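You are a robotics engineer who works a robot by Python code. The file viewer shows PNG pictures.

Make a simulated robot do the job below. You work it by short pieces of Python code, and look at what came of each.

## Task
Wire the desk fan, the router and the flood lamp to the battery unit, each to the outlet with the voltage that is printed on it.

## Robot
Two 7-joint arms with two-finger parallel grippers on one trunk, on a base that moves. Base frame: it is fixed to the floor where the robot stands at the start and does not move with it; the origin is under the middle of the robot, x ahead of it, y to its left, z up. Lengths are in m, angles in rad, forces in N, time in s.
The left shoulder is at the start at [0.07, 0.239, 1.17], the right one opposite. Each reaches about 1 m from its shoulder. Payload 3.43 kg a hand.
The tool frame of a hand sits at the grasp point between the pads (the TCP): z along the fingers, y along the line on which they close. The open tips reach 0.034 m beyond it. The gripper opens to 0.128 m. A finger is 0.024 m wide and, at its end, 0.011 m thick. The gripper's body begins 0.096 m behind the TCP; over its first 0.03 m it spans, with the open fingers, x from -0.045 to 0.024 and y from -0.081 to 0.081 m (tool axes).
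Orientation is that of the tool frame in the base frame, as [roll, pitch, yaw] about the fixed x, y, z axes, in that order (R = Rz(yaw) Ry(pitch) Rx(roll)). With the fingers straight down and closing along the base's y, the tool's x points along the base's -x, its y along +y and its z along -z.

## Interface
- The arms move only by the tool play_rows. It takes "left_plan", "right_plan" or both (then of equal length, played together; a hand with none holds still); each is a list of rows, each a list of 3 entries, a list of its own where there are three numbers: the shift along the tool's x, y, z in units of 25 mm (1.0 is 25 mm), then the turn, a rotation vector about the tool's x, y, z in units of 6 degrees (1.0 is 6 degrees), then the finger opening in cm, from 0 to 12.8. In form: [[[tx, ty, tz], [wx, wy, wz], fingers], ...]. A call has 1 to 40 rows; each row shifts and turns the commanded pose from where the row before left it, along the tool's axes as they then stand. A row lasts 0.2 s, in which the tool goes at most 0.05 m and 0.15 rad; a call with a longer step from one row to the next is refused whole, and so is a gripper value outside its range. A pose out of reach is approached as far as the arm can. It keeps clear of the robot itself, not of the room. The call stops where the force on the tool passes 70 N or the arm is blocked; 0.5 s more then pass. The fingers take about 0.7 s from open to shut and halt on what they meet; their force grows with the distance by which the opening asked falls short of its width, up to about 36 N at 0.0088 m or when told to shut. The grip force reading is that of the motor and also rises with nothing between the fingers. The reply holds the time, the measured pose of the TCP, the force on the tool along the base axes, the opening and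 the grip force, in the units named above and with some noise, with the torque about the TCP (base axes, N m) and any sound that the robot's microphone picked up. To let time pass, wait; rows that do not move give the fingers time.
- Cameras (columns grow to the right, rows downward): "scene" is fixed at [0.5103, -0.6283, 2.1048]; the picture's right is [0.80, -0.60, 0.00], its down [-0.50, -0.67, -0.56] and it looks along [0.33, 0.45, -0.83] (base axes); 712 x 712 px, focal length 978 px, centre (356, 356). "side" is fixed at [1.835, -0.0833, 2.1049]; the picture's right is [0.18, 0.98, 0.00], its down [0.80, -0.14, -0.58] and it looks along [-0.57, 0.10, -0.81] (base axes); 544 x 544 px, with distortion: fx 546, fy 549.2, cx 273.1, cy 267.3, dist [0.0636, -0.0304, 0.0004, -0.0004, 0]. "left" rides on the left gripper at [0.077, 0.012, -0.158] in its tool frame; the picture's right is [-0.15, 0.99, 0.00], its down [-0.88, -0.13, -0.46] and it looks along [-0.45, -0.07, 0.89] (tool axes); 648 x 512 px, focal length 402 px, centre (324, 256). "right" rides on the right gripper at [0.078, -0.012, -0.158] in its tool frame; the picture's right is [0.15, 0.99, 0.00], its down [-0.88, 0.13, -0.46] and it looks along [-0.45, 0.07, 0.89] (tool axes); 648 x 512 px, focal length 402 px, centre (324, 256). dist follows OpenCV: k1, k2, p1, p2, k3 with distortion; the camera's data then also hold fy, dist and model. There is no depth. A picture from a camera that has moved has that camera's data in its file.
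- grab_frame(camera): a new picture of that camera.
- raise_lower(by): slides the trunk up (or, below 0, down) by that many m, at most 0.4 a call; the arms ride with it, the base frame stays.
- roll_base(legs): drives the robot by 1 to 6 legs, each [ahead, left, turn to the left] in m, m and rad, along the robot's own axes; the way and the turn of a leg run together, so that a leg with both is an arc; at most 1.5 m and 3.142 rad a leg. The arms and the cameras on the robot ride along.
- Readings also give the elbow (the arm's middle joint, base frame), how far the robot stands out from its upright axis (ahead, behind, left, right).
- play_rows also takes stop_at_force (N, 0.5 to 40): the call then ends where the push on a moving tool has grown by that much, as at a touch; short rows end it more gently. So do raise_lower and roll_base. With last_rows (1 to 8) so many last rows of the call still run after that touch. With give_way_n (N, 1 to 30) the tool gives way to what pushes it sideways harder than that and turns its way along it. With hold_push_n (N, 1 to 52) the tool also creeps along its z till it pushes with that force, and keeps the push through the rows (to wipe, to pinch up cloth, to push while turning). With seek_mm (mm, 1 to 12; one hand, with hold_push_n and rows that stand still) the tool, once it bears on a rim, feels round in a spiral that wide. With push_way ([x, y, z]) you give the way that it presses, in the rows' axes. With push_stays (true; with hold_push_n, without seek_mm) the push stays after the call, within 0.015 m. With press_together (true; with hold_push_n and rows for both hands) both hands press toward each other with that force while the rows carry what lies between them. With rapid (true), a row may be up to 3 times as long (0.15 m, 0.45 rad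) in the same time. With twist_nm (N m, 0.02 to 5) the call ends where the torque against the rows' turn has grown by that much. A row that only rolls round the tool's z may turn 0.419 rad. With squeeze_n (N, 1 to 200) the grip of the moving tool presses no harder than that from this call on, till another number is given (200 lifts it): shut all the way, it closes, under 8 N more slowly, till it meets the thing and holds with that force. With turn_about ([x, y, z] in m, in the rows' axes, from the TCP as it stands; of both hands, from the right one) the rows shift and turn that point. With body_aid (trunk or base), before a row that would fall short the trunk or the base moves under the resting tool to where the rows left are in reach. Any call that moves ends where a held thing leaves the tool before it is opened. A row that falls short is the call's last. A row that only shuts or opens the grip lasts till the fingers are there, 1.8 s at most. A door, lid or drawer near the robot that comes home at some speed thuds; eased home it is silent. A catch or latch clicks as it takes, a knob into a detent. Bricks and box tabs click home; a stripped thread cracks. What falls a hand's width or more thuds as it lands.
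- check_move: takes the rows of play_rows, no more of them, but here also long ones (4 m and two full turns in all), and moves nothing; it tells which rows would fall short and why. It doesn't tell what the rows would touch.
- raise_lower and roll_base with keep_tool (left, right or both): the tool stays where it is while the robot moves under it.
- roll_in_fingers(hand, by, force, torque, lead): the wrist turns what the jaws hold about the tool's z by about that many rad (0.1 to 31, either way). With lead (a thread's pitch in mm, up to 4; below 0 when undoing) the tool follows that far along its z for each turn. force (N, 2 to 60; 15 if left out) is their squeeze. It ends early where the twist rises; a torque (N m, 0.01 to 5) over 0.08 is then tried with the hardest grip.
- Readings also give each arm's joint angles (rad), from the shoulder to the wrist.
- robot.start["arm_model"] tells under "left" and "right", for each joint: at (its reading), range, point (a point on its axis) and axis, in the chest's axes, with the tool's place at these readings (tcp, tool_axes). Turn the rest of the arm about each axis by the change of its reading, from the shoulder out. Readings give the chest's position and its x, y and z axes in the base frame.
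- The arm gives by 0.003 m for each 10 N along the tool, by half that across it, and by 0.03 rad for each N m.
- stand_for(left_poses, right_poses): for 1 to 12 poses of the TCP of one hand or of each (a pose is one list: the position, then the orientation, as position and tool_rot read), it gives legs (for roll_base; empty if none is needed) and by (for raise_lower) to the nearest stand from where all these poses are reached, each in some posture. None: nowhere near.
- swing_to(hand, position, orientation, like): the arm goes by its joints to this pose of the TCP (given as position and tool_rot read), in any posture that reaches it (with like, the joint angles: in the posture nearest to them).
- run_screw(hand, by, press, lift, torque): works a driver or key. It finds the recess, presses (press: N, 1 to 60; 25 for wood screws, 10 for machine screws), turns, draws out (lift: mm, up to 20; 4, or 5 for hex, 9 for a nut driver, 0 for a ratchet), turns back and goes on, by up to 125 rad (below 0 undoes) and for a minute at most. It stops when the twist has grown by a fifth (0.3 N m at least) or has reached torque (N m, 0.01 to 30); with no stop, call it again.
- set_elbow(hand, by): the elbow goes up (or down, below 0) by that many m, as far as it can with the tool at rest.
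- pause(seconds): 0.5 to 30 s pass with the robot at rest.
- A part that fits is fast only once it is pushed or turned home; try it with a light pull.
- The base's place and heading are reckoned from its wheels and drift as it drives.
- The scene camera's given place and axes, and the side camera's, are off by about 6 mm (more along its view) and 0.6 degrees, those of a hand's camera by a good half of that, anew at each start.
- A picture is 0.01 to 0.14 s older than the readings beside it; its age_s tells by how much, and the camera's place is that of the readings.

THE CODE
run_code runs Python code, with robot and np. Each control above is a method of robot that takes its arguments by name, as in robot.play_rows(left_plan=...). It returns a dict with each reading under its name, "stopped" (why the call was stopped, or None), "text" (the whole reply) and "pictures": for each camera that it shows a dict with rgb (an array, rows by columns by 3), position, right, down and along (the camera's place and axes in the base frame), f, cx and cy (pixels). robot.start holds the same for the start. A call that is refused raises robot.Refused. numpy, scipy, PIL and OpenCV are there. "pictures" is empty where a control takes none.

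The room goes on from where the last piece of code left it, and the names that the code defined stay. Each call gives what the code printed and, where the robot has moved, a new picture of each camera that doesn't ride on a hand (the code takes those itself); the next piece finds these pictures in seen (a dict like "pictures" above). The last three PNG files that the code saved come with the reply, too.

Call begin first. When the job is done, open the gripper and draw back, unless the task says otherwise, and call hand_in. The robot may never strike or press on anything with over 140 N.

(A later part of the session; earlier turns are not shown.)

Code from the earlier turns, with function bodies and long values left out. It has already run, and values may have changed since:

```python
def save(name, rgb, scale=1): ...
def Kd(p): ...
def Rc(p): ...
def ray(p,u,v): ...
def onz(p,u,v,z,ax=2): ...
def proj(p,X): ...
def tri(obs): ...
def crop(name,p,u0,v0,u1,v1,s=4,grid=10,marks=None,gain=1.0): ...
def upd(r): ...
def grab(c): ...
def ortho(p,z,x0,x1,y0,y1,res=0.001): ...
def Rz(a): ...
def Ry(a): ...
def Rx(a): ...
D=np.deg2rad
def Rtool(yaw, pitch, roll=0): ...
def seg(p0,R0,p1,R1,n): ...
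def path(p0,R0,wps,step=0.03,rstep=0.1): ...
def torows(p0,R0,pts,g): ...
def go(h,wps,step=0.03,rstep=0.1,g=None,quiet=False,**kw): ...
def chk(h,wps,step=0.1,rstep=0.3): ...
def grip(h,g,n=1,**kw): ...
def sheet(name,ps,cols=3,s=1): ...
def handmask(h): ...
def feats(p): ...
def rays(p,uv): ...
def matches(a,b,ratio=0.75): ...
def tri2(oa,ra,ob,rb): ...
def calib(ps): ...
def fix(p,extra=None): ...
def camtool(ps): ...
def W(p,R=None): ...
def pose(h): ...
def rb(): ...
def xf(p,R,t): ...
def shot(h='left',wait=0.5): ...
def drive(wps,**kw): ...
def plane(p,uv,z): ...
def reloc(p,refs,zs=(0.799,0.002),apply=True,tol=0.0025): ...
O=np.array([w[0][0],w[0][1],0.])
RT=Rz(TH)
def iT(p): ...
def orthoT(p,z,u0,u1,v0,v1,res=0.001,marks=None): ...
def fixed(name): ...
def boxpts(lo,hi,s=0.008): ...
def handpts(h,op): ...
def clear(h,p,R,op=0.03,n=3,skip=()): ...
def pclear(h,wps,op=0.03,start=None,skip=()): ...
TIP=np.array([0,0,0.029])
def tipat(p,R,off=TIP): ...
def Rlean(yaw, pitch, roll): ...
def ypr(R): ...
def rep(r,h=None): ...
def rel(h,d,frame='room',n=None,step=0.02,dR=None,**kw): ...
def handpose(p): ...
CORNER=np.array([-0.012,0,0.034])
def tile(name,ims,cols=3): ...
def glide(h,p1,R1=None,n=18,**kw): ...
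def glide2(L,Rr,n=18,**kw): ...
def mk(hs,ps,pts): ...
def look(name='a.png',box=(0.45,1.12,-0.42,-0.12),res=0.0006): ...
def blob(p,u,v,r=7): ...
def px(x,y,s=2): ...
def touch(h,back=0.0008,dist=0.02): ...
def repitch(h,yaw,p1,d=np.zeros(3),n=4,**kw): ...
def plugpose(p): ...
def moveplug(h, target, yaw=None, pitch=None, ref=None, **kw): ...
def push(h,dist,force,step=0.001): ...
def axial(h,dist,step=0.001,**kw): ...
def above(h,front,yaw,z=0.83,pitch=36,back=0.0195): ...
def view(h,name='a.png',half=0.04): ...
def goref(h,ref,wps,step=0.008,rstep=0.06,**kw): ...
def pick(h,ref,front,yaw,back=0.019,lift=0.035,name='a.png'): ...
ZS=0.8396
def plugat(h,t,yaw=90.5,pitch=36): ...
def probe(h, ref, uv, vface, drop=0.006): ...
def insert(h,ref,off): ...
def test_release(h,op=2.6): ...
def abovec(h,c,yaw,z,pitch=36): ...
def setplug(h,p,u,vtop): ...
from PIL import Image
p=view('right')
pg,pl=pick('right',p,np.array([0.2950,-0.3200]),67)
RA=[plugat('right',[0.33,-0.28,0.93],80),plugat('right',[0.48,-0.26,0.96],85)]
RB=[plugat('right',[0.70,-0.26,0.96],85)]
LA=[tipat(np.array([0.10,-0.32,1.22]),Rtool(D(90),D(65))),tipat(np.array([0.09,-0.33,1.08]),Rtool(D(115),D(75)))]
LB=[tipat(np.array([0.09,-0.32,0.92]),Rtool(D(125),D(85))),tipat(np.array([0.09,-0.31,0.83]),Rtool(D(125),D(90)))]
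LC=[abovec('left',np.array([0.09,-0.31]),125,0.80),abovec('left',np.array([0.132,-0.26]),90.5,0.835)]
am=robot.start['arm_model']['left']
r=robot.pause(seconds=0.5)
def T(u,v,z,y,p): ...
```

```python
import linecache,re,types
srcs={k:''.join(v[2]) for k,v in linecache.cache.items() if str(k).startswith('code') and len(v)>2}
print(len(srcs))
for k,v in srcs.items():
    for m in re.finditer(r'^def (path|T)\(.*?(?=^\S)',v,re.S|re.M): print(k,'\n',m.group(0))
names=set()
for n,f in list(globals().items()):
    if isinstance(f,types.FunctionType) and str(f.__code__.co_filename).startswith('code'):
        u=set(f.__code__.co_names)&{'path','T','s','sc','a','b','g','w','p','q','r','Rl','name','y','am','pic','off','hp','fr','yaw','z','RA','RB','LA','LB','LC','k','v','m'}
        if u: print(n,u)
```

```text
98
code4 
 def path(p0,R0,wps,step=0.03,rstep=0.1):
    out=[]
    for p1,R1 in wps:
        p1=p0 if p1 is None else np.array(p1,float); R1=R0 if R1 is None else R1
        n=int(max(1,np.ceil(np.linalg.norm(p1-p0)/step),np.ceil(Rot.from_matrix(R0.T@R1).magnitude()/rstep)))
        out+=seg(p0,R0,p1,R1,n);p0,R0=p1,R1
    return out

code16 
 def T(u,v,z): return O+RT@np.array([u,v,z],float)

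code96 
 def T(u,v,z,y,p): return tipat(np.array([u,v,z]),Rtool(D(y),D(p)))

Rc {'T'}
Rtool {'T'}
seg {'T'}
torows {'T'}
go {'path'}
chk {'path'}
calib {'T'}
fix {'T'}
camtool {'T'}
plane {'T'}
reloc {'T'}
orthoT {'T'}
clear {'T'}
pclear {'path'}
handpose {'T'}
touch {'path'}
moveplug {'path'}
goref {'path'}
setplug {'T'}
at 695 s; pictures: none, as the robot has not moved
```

```python
exec(re.search(r'^def path\(.*?(?=^\S)',srcs['code4'],re.S|re.M).group(0),globals())
exec("def T(u,v,z): return O+RT@np.array([u,v,z],float)",globals())
def showsrc(n):
    out=None
    for k in sorted(srcs,key=lambda k:int(k[4:])):
        for m in re.finditer(r'^def %s\(.*?(?=^\S|\Z)'%n,srcs[k],re.S|re.M): out=m.group(0)
    print(out)
for n in ('pick','setplug','probe','insert','test_release','repitch','touch','chk','grip','goref'): showsrc(n)
def TP(u,v,z,y,p): return tipat(np.array([u,v,z]),Rtool(D(y),D(p)))
for nm,pth in {
 'a':[TP(0.12,-0.30,1.25,60,72),TP(0.12,-0.32,1.10,90,72),TP(0.10,-0.33,0.92,120,78),TP(0.10,-0.32,0.82,135,85)],
 'b':[TP(0.15,-0.30,1.25,60,72),TP(0.15,-0.32,1.10,80,72),TP(0.13,-0.33,0.92,90,75),TP(0.13,-0.33,0.82,90,80)],
}.items():
    print(nm); pclear('left',pth,0.012); chk('left',pth)
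    yy=135 if nm=='a' else 90
    chk('left',pth+[abovec('left',np.array([0.11,-0.32]),yy,0.80)])
    chk('left',pth+[abovec('left',np.array([0.11,-0.32]),yy,0.80),abovec('left',np.array([0.132,-0.235]),90.5,0.835)])
```

```text
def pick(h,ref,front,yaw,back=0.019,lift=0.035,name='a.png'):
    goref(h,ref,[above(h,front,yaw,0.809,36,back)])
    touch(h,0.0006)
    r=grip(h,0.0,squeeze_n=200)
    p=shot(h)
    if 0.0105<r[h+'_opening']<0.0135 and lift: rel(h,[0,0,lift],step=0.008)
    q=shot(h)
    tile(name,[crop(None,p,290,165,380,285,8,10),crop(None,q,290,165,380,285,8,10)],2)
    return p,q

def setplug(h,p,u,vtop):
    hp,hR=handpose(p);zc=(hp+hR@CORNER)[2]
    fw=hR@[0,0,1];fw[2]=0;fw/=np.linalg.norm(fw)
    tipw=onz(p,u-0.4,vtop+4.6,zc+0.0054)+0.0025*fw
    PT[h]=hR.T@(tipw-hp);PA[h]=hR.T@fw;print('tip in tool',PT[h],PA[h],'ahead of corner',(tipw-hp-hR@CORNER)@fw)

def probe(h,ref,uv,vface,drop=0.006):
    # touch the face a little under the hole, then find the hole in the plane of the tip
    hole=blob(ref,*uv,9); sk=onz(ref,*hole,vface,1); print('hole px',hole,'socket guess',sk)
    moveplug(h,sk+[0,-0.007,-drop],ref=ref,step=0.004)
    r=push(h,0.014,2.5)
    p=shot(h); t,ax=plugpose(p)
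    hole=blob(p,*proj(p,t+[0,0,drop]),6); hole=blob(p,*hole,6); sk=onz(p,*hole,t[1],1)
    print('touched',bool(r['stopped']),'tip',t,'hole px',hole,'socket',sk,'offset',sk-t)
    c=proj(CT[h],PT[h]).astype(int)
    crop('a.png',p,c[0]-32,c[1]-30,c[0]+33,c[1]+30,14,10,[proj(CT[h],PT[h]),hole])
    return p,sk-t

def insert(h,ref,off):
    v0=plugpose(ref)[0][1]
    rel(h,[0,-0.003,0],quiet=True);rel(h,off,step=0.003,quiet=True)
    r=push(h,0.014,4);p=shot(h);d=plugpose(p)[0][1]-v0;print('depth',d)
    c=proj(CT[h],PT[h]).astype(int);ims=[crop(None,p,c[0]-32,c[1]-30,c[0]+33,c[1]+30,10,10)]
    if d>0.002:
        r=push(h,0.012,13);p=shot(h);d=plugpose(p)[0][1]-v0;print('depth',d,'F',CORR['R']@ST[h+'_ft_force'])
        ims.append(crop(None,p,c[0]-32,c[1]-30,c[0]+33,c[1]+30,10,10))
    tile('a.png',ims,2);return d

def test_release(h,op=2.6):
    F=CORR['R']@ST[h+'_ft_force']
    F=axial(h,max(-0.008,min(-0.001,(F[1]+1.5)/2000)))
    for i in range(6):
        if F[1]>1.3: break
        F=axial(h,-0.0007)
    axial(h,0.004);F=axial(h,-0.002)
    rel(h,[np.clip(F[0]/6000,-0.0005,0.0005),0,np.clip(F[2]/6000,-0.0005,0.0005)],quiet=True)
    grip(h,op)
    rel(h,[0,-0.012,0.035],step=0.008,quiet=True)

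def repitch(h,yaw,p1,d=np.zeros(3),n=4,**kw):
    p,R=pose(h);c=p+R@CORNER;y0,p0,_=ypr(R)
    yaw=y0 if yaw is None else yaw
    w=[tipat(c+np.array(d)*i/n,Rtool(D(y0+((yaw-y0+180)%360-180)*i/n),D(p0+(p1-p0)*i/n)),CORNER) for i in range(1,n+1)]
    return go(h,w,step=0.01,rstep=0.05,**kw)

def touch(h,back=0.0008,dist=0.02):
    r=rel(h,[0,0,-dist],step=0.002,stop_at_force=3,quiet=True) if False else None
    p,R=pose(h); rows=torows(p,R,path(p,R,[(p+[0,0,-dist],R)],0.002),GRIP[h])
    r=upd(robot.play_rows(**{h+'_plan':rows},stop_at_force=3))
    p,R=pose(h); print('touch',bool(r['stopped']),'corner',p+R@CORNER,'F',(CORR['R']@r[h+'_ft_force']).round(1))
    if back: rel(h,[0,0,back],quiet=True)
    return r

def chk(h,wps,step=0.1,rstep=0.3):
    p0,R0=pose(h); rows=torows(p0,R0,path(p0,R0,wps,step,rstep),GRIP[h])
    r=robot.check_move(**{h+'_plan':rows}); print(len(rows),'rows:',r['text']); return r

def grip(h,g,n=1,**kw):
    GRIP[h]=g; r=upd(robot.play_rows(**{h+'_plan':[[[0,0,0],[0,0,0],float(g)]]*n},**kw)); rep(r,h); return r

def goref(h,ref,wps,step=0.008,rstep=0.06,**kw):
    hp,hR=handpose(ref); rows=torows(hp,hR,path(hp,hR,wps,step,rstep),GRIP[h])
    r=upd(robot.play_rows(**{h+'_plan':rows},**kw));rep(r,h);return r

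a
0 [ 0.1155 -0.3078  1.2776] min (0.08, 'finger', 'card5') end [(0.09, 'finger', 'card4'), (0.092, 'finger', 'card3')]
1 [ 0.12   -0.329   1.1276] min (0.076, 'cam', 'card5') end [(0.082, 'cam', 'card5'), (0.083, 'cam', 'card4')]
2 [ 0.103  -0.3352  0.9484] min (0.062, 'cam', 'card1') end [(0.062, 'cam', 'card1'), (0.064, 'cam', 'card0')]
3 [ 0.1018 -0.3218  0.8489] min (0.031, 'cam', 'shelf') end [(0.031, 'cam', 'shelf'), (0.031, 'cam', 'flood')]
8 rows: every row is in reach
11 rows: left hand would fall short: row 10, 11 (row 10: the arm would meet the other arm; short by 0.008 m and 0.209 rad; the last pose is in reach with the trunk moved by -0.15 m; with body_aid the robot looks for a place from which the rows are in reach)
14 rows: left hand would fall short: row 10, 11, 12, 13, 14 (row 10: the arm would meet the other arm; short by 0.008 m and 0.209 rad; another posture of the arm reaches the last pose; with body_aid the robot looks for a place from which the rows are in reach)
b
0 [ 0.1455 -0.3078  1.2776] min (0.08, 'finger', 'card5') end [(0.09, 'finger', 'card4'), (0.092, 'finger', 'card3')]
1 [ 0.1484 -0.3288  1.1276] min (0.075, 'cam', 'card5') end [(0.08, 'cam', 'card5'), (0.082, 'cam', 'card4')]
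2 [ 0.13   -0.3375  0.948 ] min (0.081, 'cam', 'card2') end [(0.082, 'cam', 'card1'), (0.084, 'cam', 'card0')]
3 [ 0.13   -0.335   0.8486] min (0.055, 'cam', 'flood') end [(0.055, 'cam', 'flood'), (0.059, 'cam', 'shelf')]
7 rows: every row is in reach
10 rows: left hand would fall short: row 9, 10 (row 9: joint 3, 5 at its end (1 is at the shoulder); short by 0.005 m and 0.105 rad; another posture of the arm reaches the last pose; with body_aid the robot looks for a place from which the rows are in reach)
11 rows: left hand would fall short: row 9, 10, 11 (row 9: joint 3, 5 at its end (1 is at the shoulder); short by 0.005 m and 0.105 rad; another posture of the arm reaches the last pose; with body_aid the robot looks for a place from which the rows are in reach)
at 695 s; pictures: scene, side
```

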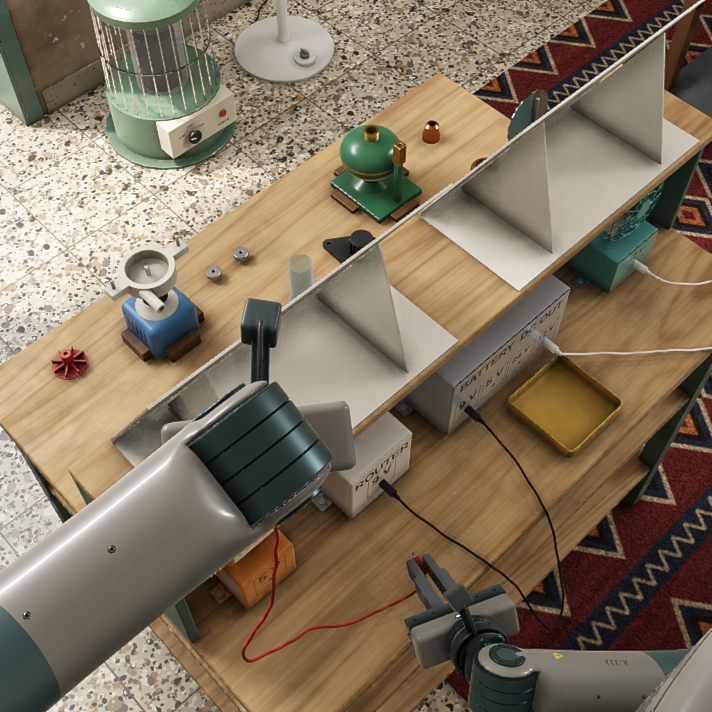

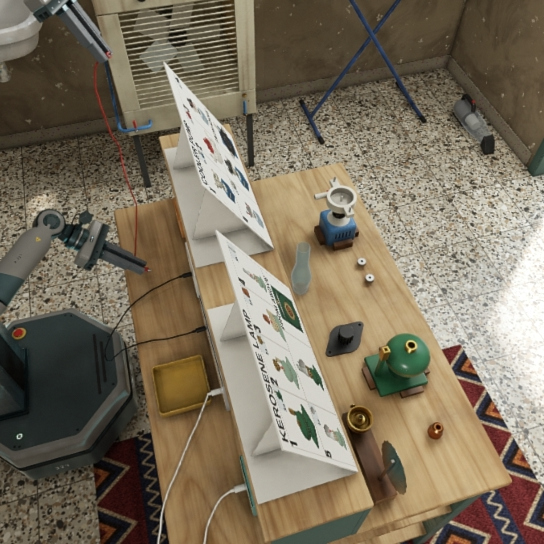

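```python
go('right',RA,step=0.015,rstep=0.08)
L1=[TP(0.12,-0.30,1.25,60,72),TP(0.12,-0.32,1.10,90,72)]
go('left',L1,step=0.015,rstep=0.06)
go('right',[plugat('right',[0.66,-0.25,0.97],85)],step=0.015)
L2=[TP(0.10,-0.33,0.93,125,78),TP(0.085,-0.315,0.85,140,84)]
pclear('left',L2+[TP(0.085,-0.315,0.805,140,84)],0.012); chk('left',L2+[TP(0.085,-0.315,0.805,140,84)])
print(robot.pause(seconds=0.5)['text'])
```

```text
right tcp [ 0.4787 -0.3083  0.9848] tip [ 0.4808 -0.2851  0.9676] ypr [84.7 36.4 -0.1] F [-1.4 -1.1 -0.1] T [-0.02  0.    0.  ] open 0.0113 gf 36.2 elb [ 0.71 -0.73  1.07]
  t 699.2 stopped None []
left tcp [ 0.1195 -0.3275  1.1285] tip [ 0.1194 -0.3186  1.1009] ypr [89.8 72.1 -0.3] F [0.7 0.2 0. ] T [ 0.02  0.01 -0.02] open 0.0117 gf 23.2 elb [-0.2  -0.31  1.42]
  t 704.6 stopped None []
right tcp [ 0.6572 -0.2969  0.9924] tip [ 0.6591 -0.2734  0.9755] ypr [85.2 35.6 -0.1] F [-0.5  0.2 -0.3] T [0.02 0.03 0.01] open 0.0113 gf 36.3 elb [ 0.83 -0.76  1.21]
  t 707.9 stopped None []
0 [ 0.1035 -0.3349  0.9584] min (0.062, 'cam', 'card1') end [(0.062, 'cam', 'card1'), (0.065, 'cam', 'card2')]
1 [ 0.0873 -0.3169  0.8788] min (0.029, 'cam', 'shelf') end [(0.029, 'cam', 'shelf'), (0.035, 'cam', 'side1')]
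2 [ 0.0873 -0.3169  0.8338] min (0.03, 'cam', 'shelf') end [(0.032, 'cam', 'shelf'), (0.035, 'cam', 'side1')]
5 rows: every row is in reach
time_s: 708.5
left_position: [0.7795, -0.3479, 1.1283]
left_tool_rot: [-3.137, -0.312, 1.608]
left_ft_force: [0.6, -1.0, -0.1]
left_mean force: [0.01, -0.35, -0.07]
left_ft_torque: [-0.01, 0.0, 0.0]
left_opening: 0.0117
left_grasp_force: 23.2
left_joint angles: [1.609, 0.499, -1.852, 2.416, -2.04, 1.494, 1.981]
left_elbow: [0.4581, -0.3468, 1.4272]
right_position: [1.3132, -0.296, 0.9938]
right_tool_rot: [-3.138, -0.949, 1.525]
right_ft_force: [-0.4, 0.1, -1.0]
right_mean force: [-0.06, -0.43, 0.02]
right_ft_torque: [0.0, -0.01, -0.01]
right_opening: 0.0113
right_grasp_force: 36.0
right_joint angles: [-0.346, 1.101, -0.281, 2.211, -0.084, -0.815, -1.92]
right_elbow: [1.5062, -0.7491, 1.2149]
trunk travel left (down, up): [-0.9, 0.04]
robot x, y, heading: [0.8903, -0.7972, 1.597]
stands out: [0.537, 0.299, 0.491, 0.707]
chest position: [0.8899, -0.7932, 1.4196]
chest axes: [[-0.027, 0.9996, -0.0027], [-0.9996, -0.027, 0.0012], [0.0011, 0.0028, 1.0]]
at 709 s; pictures: scene, side
```

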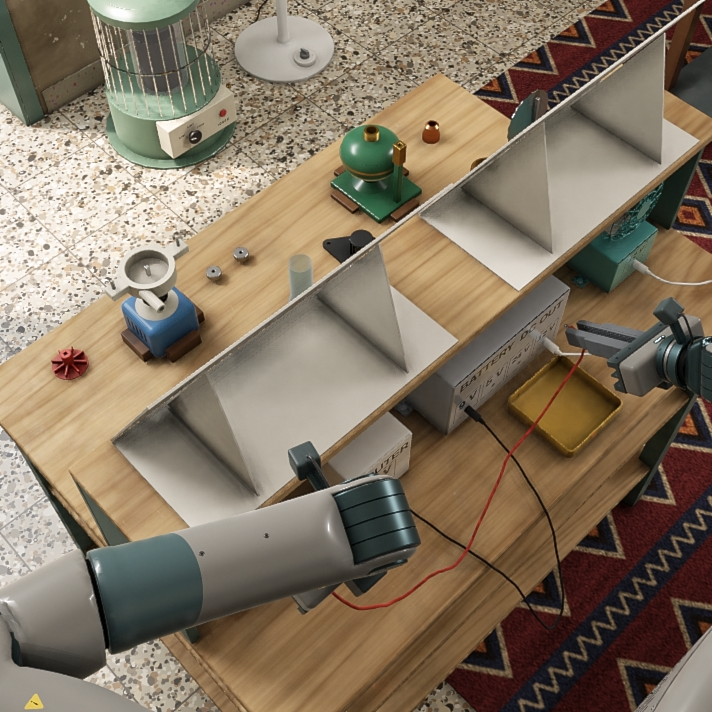

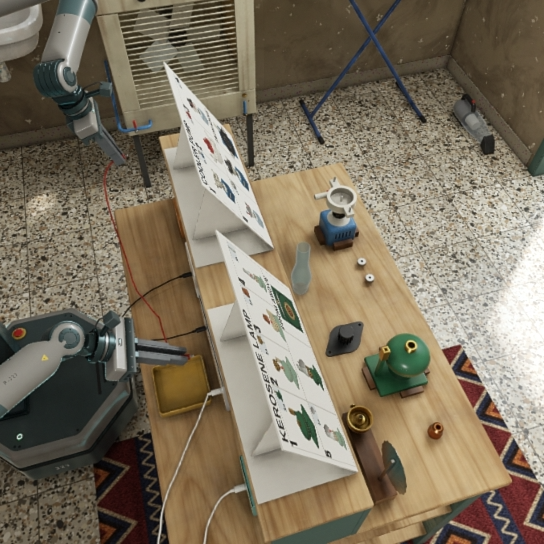

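```python
go('left',L2,step=0.012,rstep=0.06)
q=shot('left'); Image.fromarray(q['rgb']).resize((1296,1024),Image.LANCZOS).save('b.png')
hp_,hR_=pose('left'); print(hp_+hR_@CORNER, CORNER, TIP)
```

```text
left tcp [ 0.0869 -0.3165  0.8788] tip [ 0.0847 -0.3144  0.85  ] ypr [139.7  83.9   0.4] F [0.4 0.4 0. ] T [ 0.03  0.01 -0.02] open 0.0117 gf 22.9 elb [-0.21 -0.36  1.24]
  t 713.5 stopped None []
[ 0.0929 -0.3224  0.8439] [-0.012  0.     0.034] [0.    0.    0.029]
at 714 s; pictures: scene, side, b.png
```

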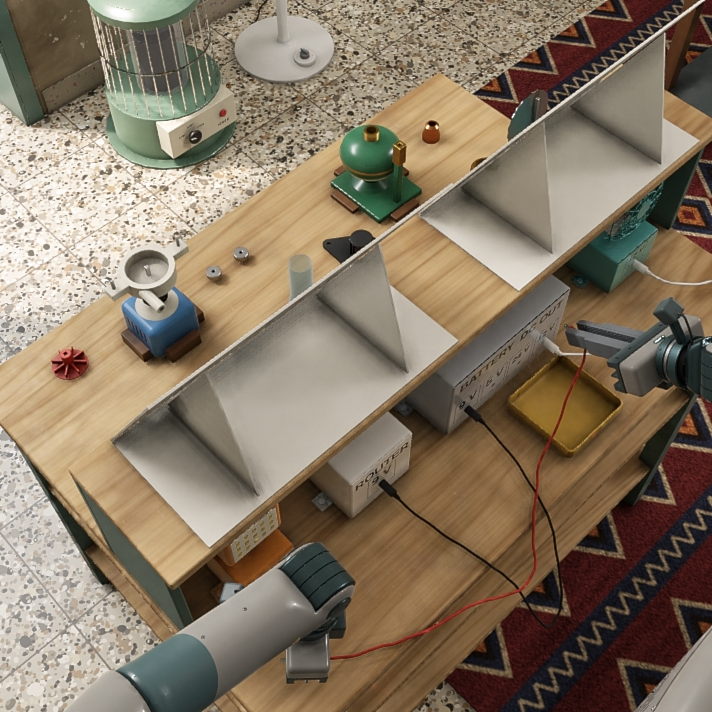

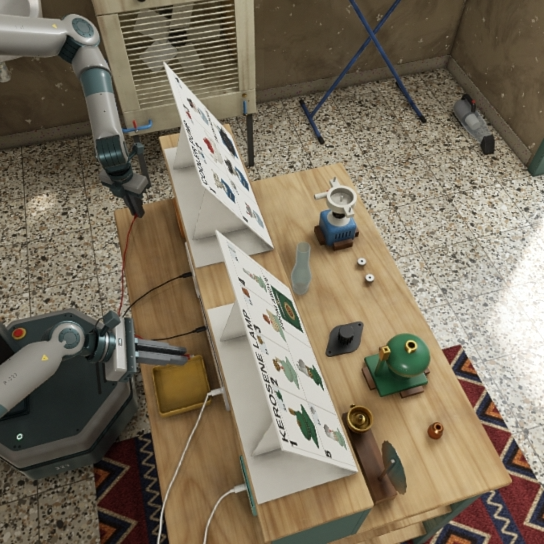

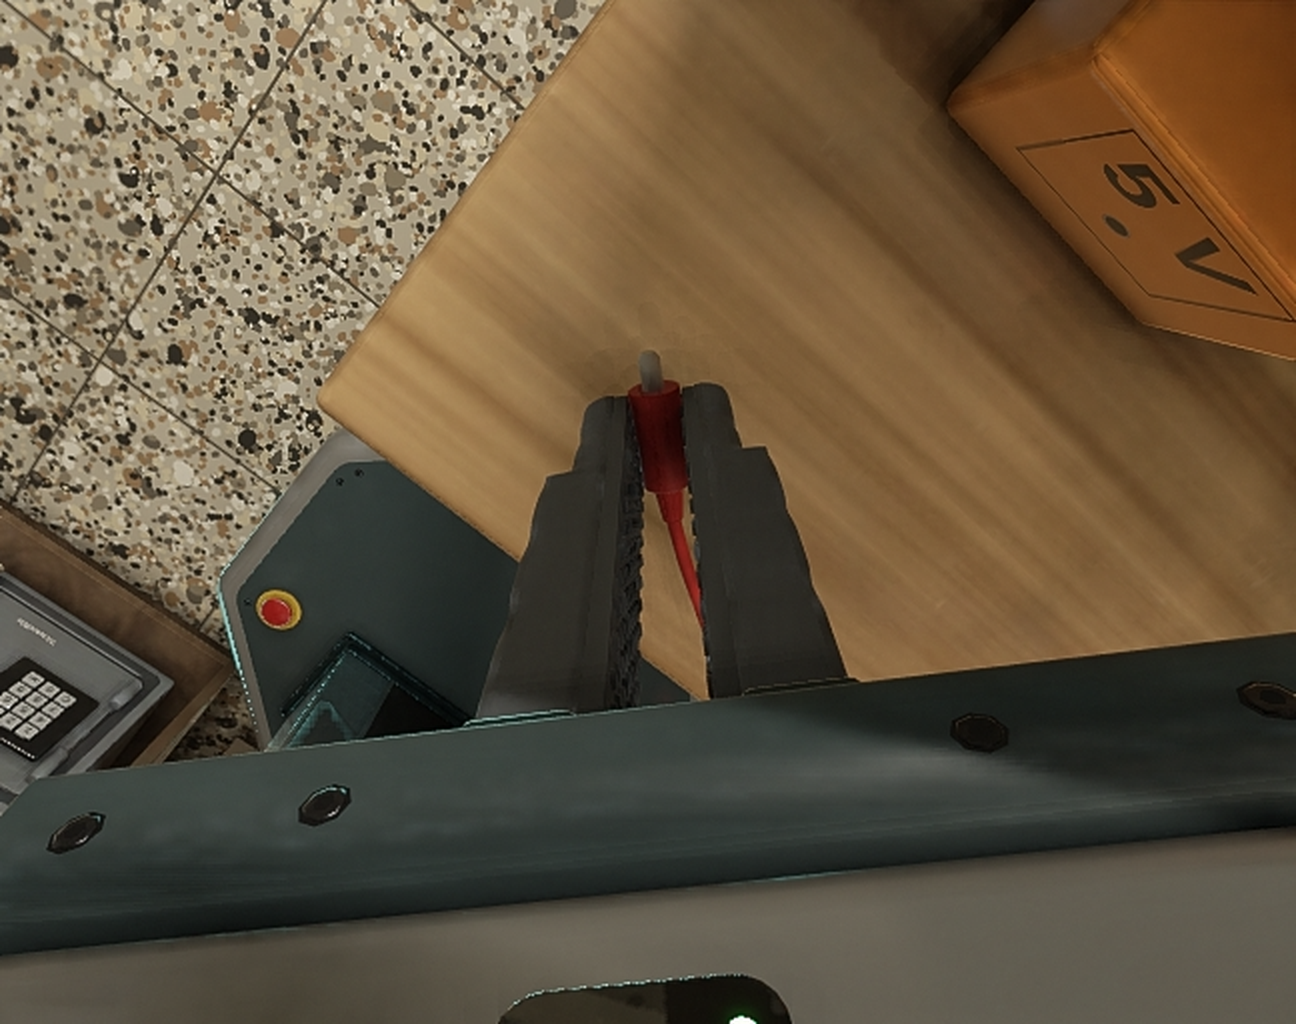

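```python
L3=[TP(0.09,-0.285,0.835,135,73)]
pclear('left',L3+[TP(0.09,-0.285,0.808,135,73)],0.022); chk('left',L3+[TP(0.09,-0.285,0.805,135,73)])
R3=[plugat('right',[0.75,-0.24,0.95],85)]
pclear('right',R3,0.012); chk('right',R3)
go('left',L3,step=0.008,rstep=0.05)
go('right',R3,step=0.01,stop_at_force=4)
robot.pause(seconds=1)
q=shot('left'); Image.fromarray(q['rgb']).resize((1296,1024),Image.LANCZOS).save('b.png')
```

```text
0 [ 0.096  -0.291   0.8627] min (0.021, 'cam', 'shelf') end [(0.021, 'cam', 'shelf'), (0.034, 'body', 'flood')]
1 [ 0.096  -0.291   0.8357] min (0.021, 'cam', 'flood') end [(0.021, 'cam', 'flood'), (0.026, 'cam', 'shelf')]
2 rows: every row is in reach
0 [ 0.746  -0.2878  0.9744] min (0.06, 'finger', 'battery') end [(0.06, 'finger', 'battery'), (0.08, 'finger', 'shelf')]
1 rows: every row is in reach
left tcp [ 0.0957 -0.2904  0.8619] tip [ 0.0896 -0.2844  0.8342] ypr [135.3  73.   -0.1] F [-0.5 -0.7 -0.8] T [-0.02 -0.02  0.01] open 0.0117 gf 23.3 elb [-0.16 -0.35  1.23]
  t 715.5 stopped None []
right tcp [ 0.7456 -0.2884  0.9737] tip [ 0.7476 -0.265   0.9567] ypr [85.4 36.   0.2] F [-0.3 -0.1  0.2] T [ 0.02  0.05 -0.01] open 0.0113 gf 35.8 elb [ 0.85 -0.76  1.26]
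  t 719.6 stopped None []
at 721 s; pictures: scene, side, b.png
```

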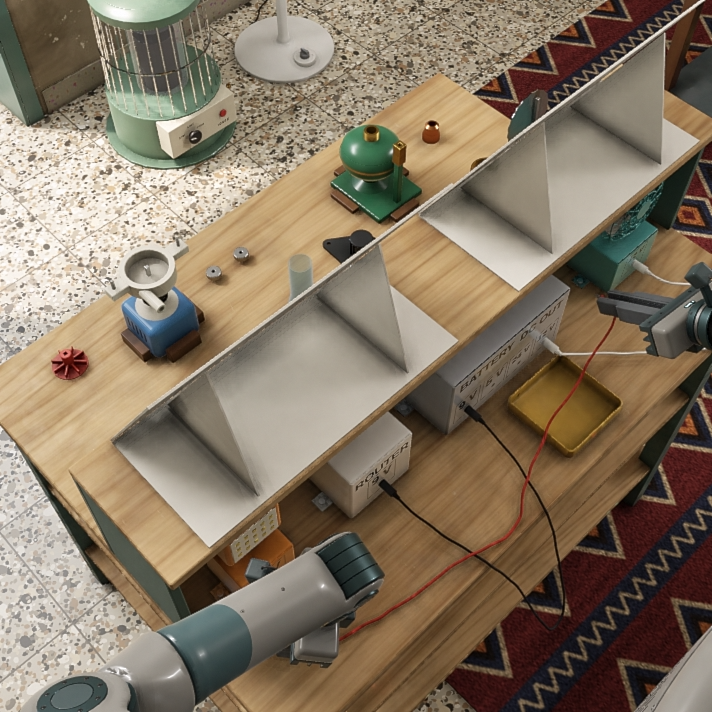

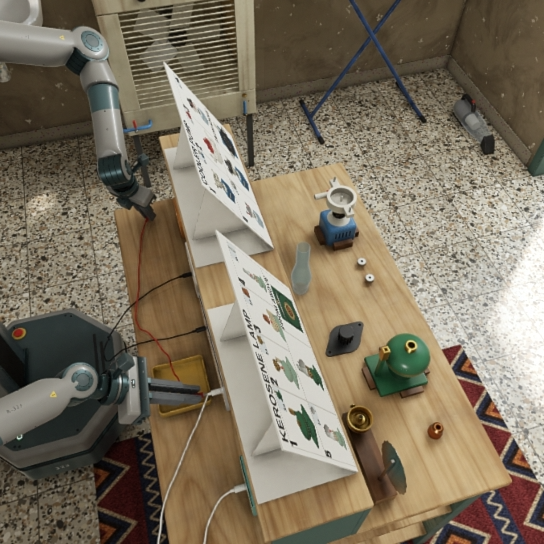

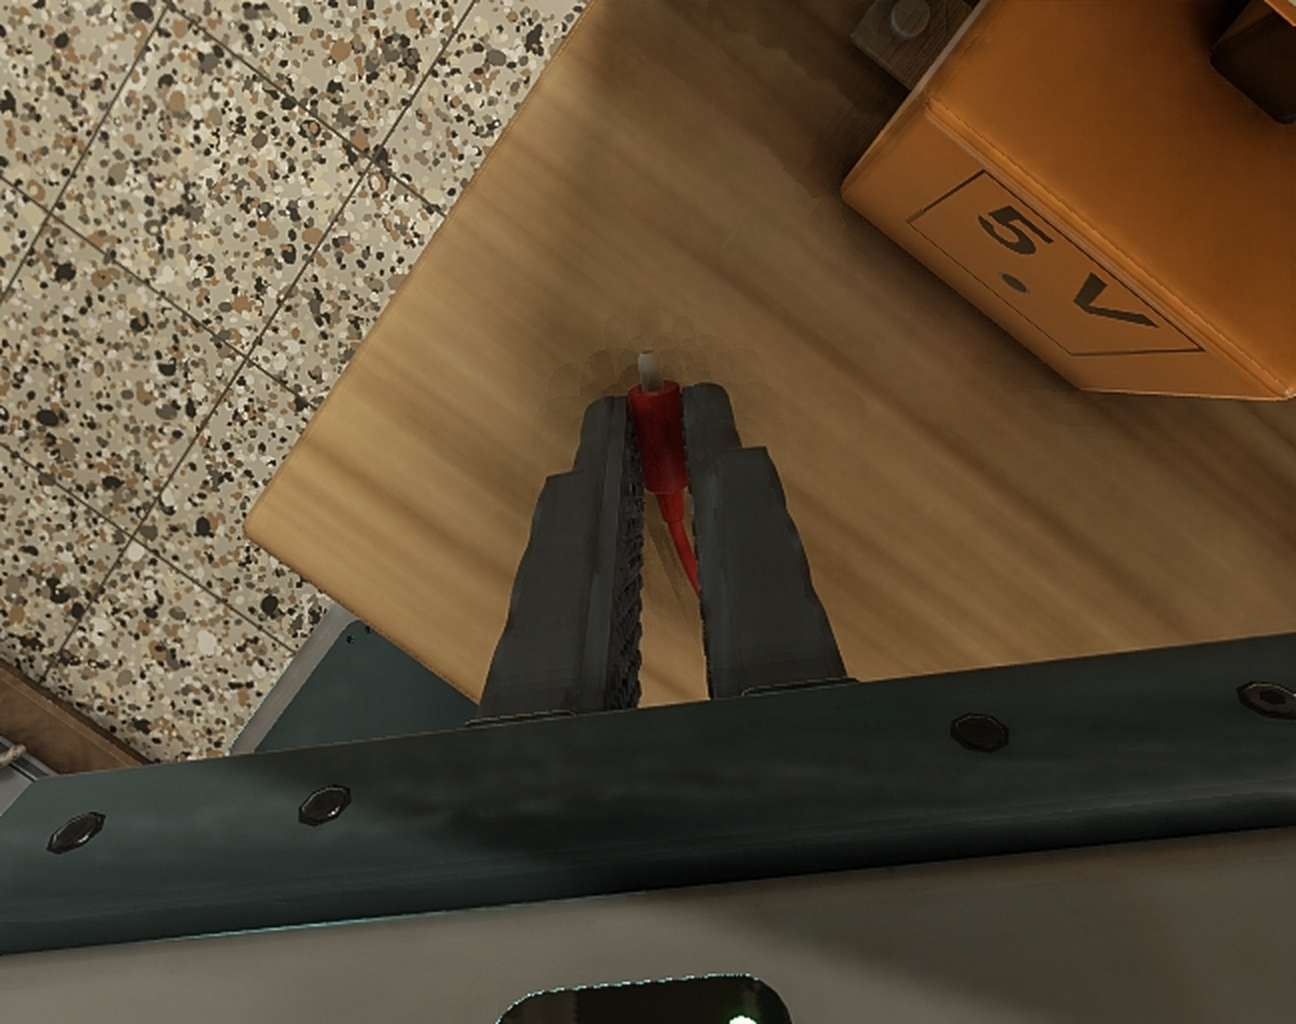

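```python
rel('left',[0,0,-0.012],step=0.004,quiet=True)
touch('left',0.0008)
wps=[plugat('right',[0.60,-0.235,0.90]),plugat('right',[0.585,-0.228,ZS+0.012]),plugat('right',[0.585,-0.22,ZS+0.003])]
pclear('right',wps,0.012); chk('right',wps)
go('right',wps[:2],step=0.01,rstep=0.05)
q=shot('right'); Image.fromarray(q['rgb']).resize((1296,1024),Image.LANCZOS).save('b.png')
print(plugpose(q))
```

```text
touch True corner [ 0.0984 -0.2918  0.8009] F [-0.  -0.6  0.1]
0 [ 0.6006 -0.283   0.9244] min (0.045, 'finger', 'battery') end [(0.045, 'finger', 'battery'), (0.071, 'finger', 'tray')]
1 [ 0.5856 -0.276   0.876 ] min (0.022, 'finger', 'tray') end [(0.022, 'finger', 'tray'), (0.038, 'finger', 'battery')]
2 [ 0.5856 -0.268   0.867 ] min (0.013, 'finger', 'tray') end [(0.013, 'finger', 'tray'), (0.03, 'finger', 'battery')]
4 rows: every row is in reach
right tcp [ 0.5843 -0.2747  0.8755] tip [ 0.5841 -0.2513  0.8584] ypr [90.5 36.2 -0.1] F [-0.2  0.4 -0.2] T [0.02 0.02 0.02] open 0.0113 gf 35.8 elb [ 0.76 -0.74  1.12]
  t 730.2 stopped None []
(array([ 0.5837, -0.2282,  0.8511]), array([-0.0076,  0.9999, -0.0085]))
at 731 s; pictures: scene, side, b.png
```

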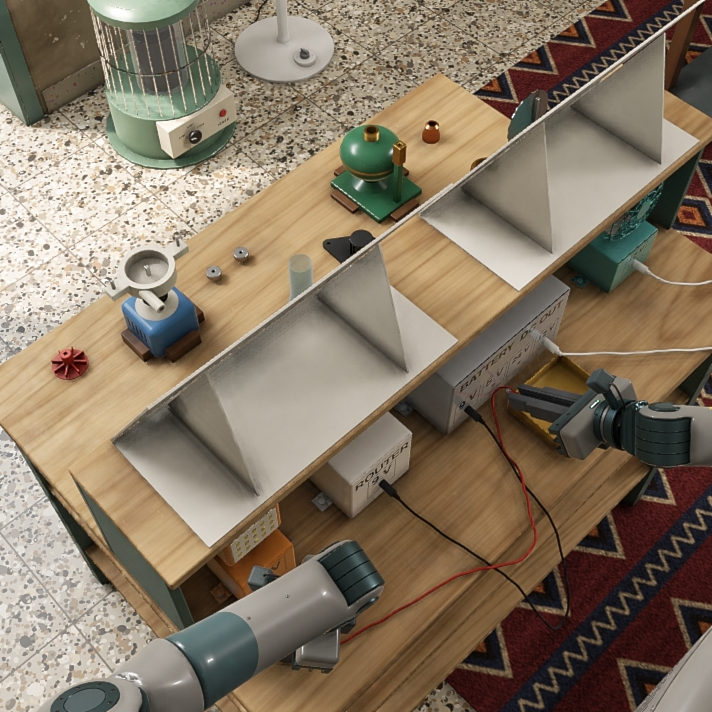

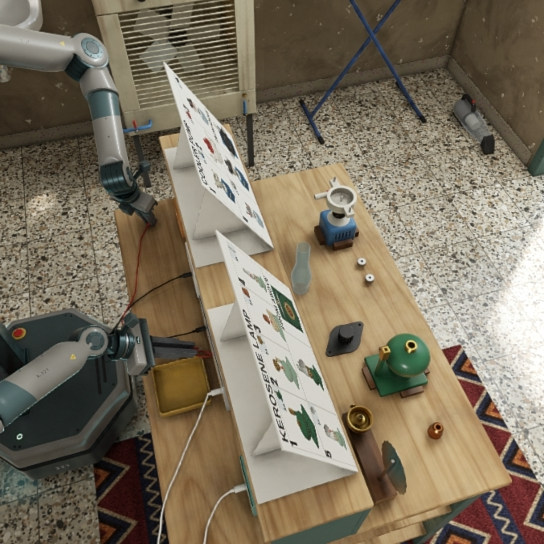

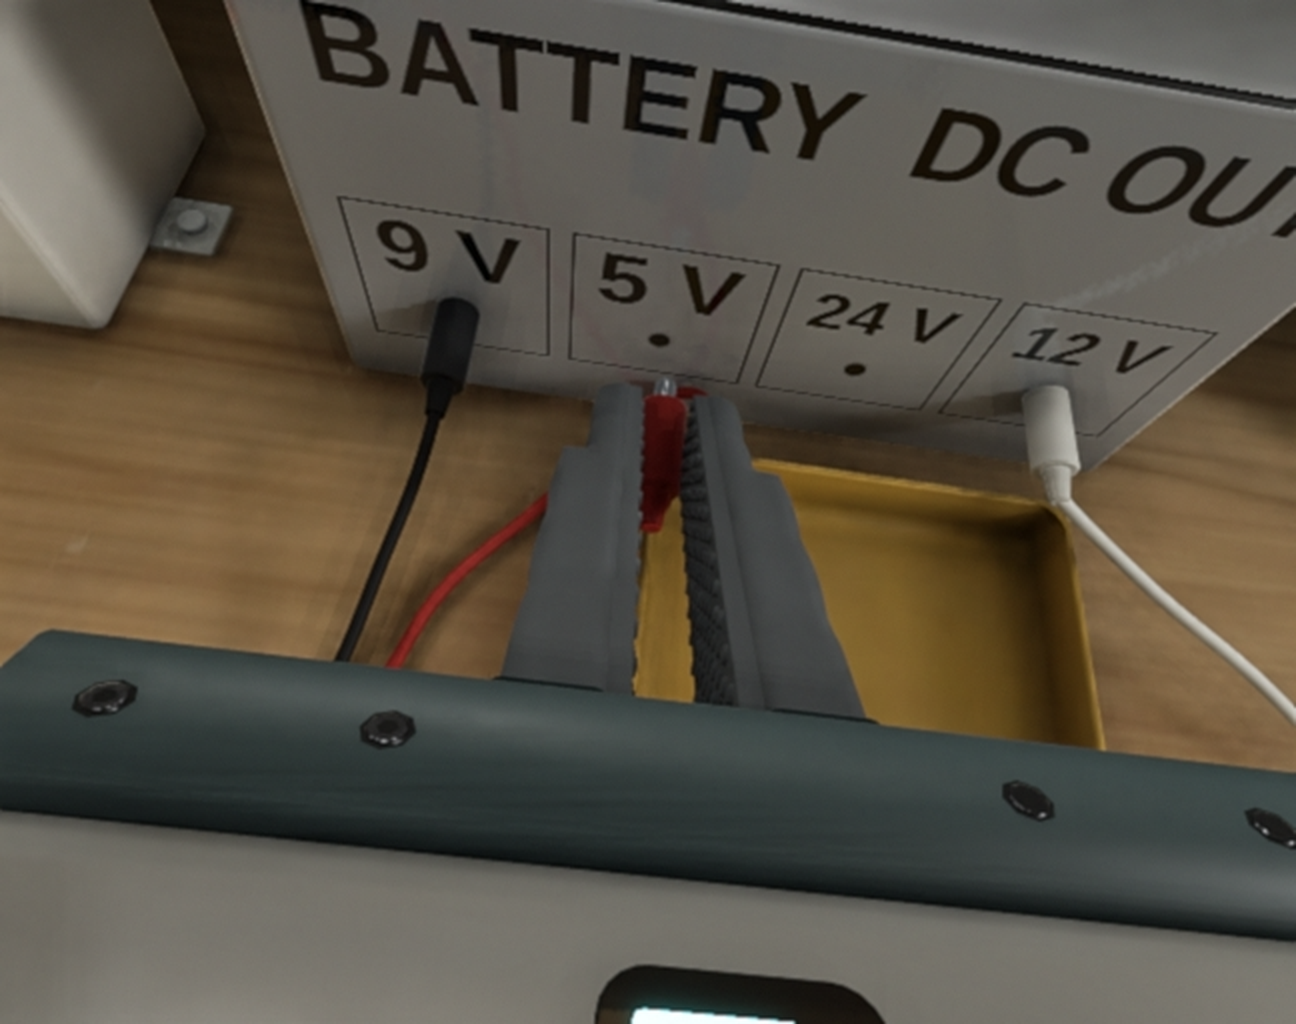

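```python
wps=[plugat('right',[0.61,-0.25,0.92]),plugat('right',[0.67,-0.30,0.93]),plugat('right',[0.65,-0.34,0.89]),plugat('right',[0.625,-0.33,0.868]),plugat('right',[0.60,-0.29,0.858]),plugat('right',[0.585,-0.23,ZS+0.012])]
pclear('right',wps,0.012); chk('right',wps)
go('right',wps[:3],step=0.01,rstep=0.05)
q1=shot('right')
go('right',wps[3:],step=0.008,rstep=0.05)
q=shot('right'); Image.fromarray(q['rgb']).resize((1296,1024),Image.LANCZOS).save('b.png')
print(plugpose(q))
```

```text
0 [ 0.6106 -0.298   0.9444] min (0.039, 'finger', 'tray') end [(0.06, 'finger', 'battery'), (0.091, 'finger', 'tray')]
1 [ 0.6706 -0.348   0.9544] min (0.073, 'finger', 'battery') end [(0.101, 'finger', 'tray'), (0.111, 'finger', 'battery')]
2 [ 0.6506 -0.388   0.9144] min (0.062, 'finger', 'tray') end [(0.062, 'finger', 'tray'), (0.15, 'finger', 'battery')]
3 [ 0.6256 -0.378   0.8924] min (0.039, 'finger', 'tray') end [(0.039, 'finger', 'tray'), (0.14, 'finger', 'battery')]
4 [ 0.6006 -0.338   0.8824] min (0.029, 'finger', 'tray') end [(0.029, 'finger', 'tray'), (0.1, 'finger', 'battery')]
5 [ 0.5856 -0.278   0.876 ] min (0.022, 'finger', 'tray') end [(0.022, 'finger', 'tray'), (0.04, 'finger', 'battery')]
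6 rows: every row is in reach
right tcp [ 0.6508 -0.3876  0.915 ] tip [ 0.6506 -0.364   0.8981] ypr [90.6 35.7  0.1] F [ 0.2  0.6 -0.6] T [0.02 0.01 0.03] open 0.0113 gf 36.4 elb [ 0.8  -0.84  1.21]
  t 735.6 stopped None []
right tcp [ 0.5858 -0.2789  0.8747] tip [ 0.5856 -0.2554  0.8577] ypr [90.6 36.   0.2] F [-0.8  0.4 -0.2] T [-0.02  0.02 -0.01] open 0.0113 gf 35.6 elb [ 0.76 -0.74  1.12]
  t 740.6 stopped None []
(array([ 0.5856, -0.2321,  0.8506]), array([-0.0086,  0.9999, -0.0015]))
at 741 s; pictures: scene, side, b.png
```

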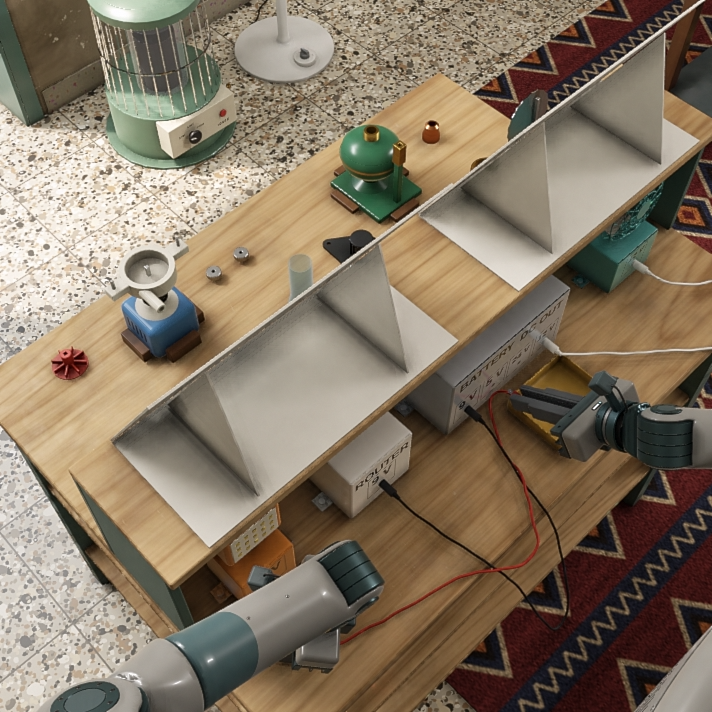

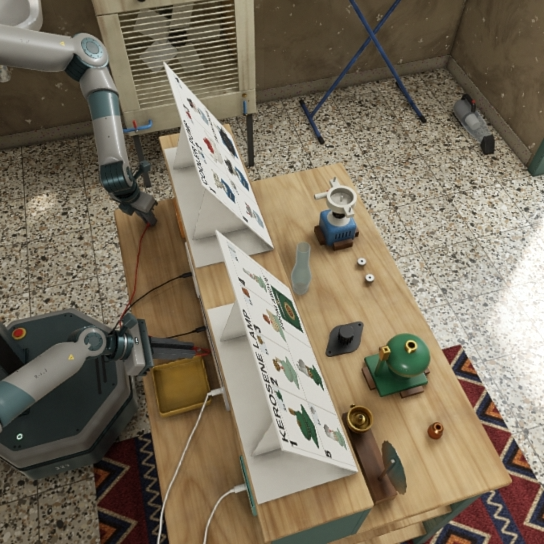

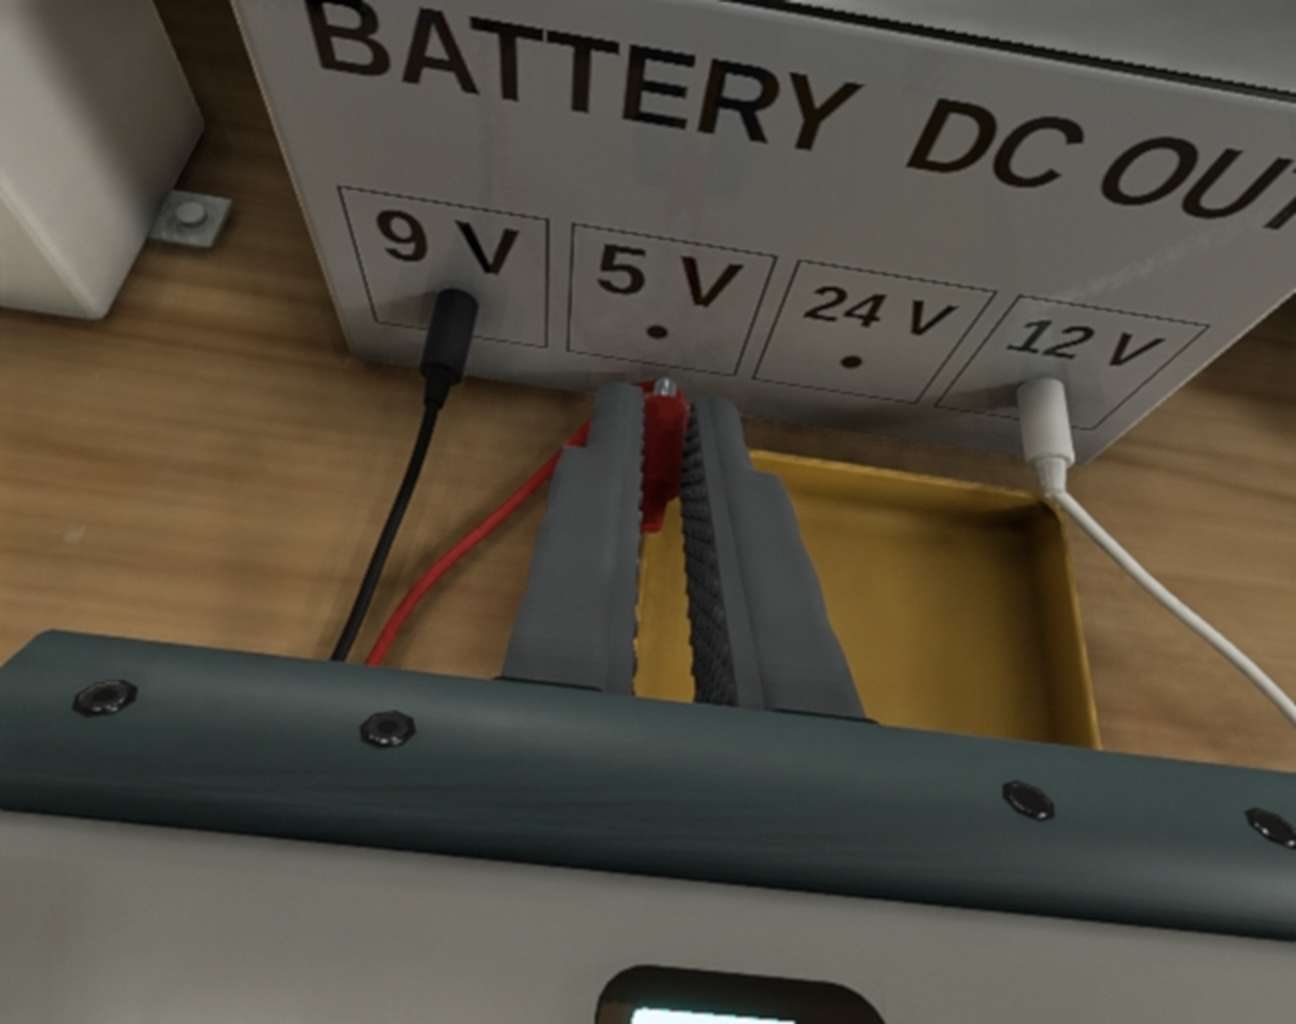

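```python
ims=[crop(None,q1,260,150,400,300,6,20),crop(None,q,260,150,400,300,6,20)]
tile('a.png',ims,2)
sc=seen['scene'];sd=seen['side']
i1=Image.fromarray(sc['rgb']).crop((460,350,580,470)).resize((840,840),Image.LANCZOS)
i2=Image.fromarray(sd['rgb']).crop((150,315,230,395)).resize((840,840),Image.LANCZOS)
tile('b.png',[i1,i2],2)
```

```text
at 741 s; pictures: a.png, b.png
```

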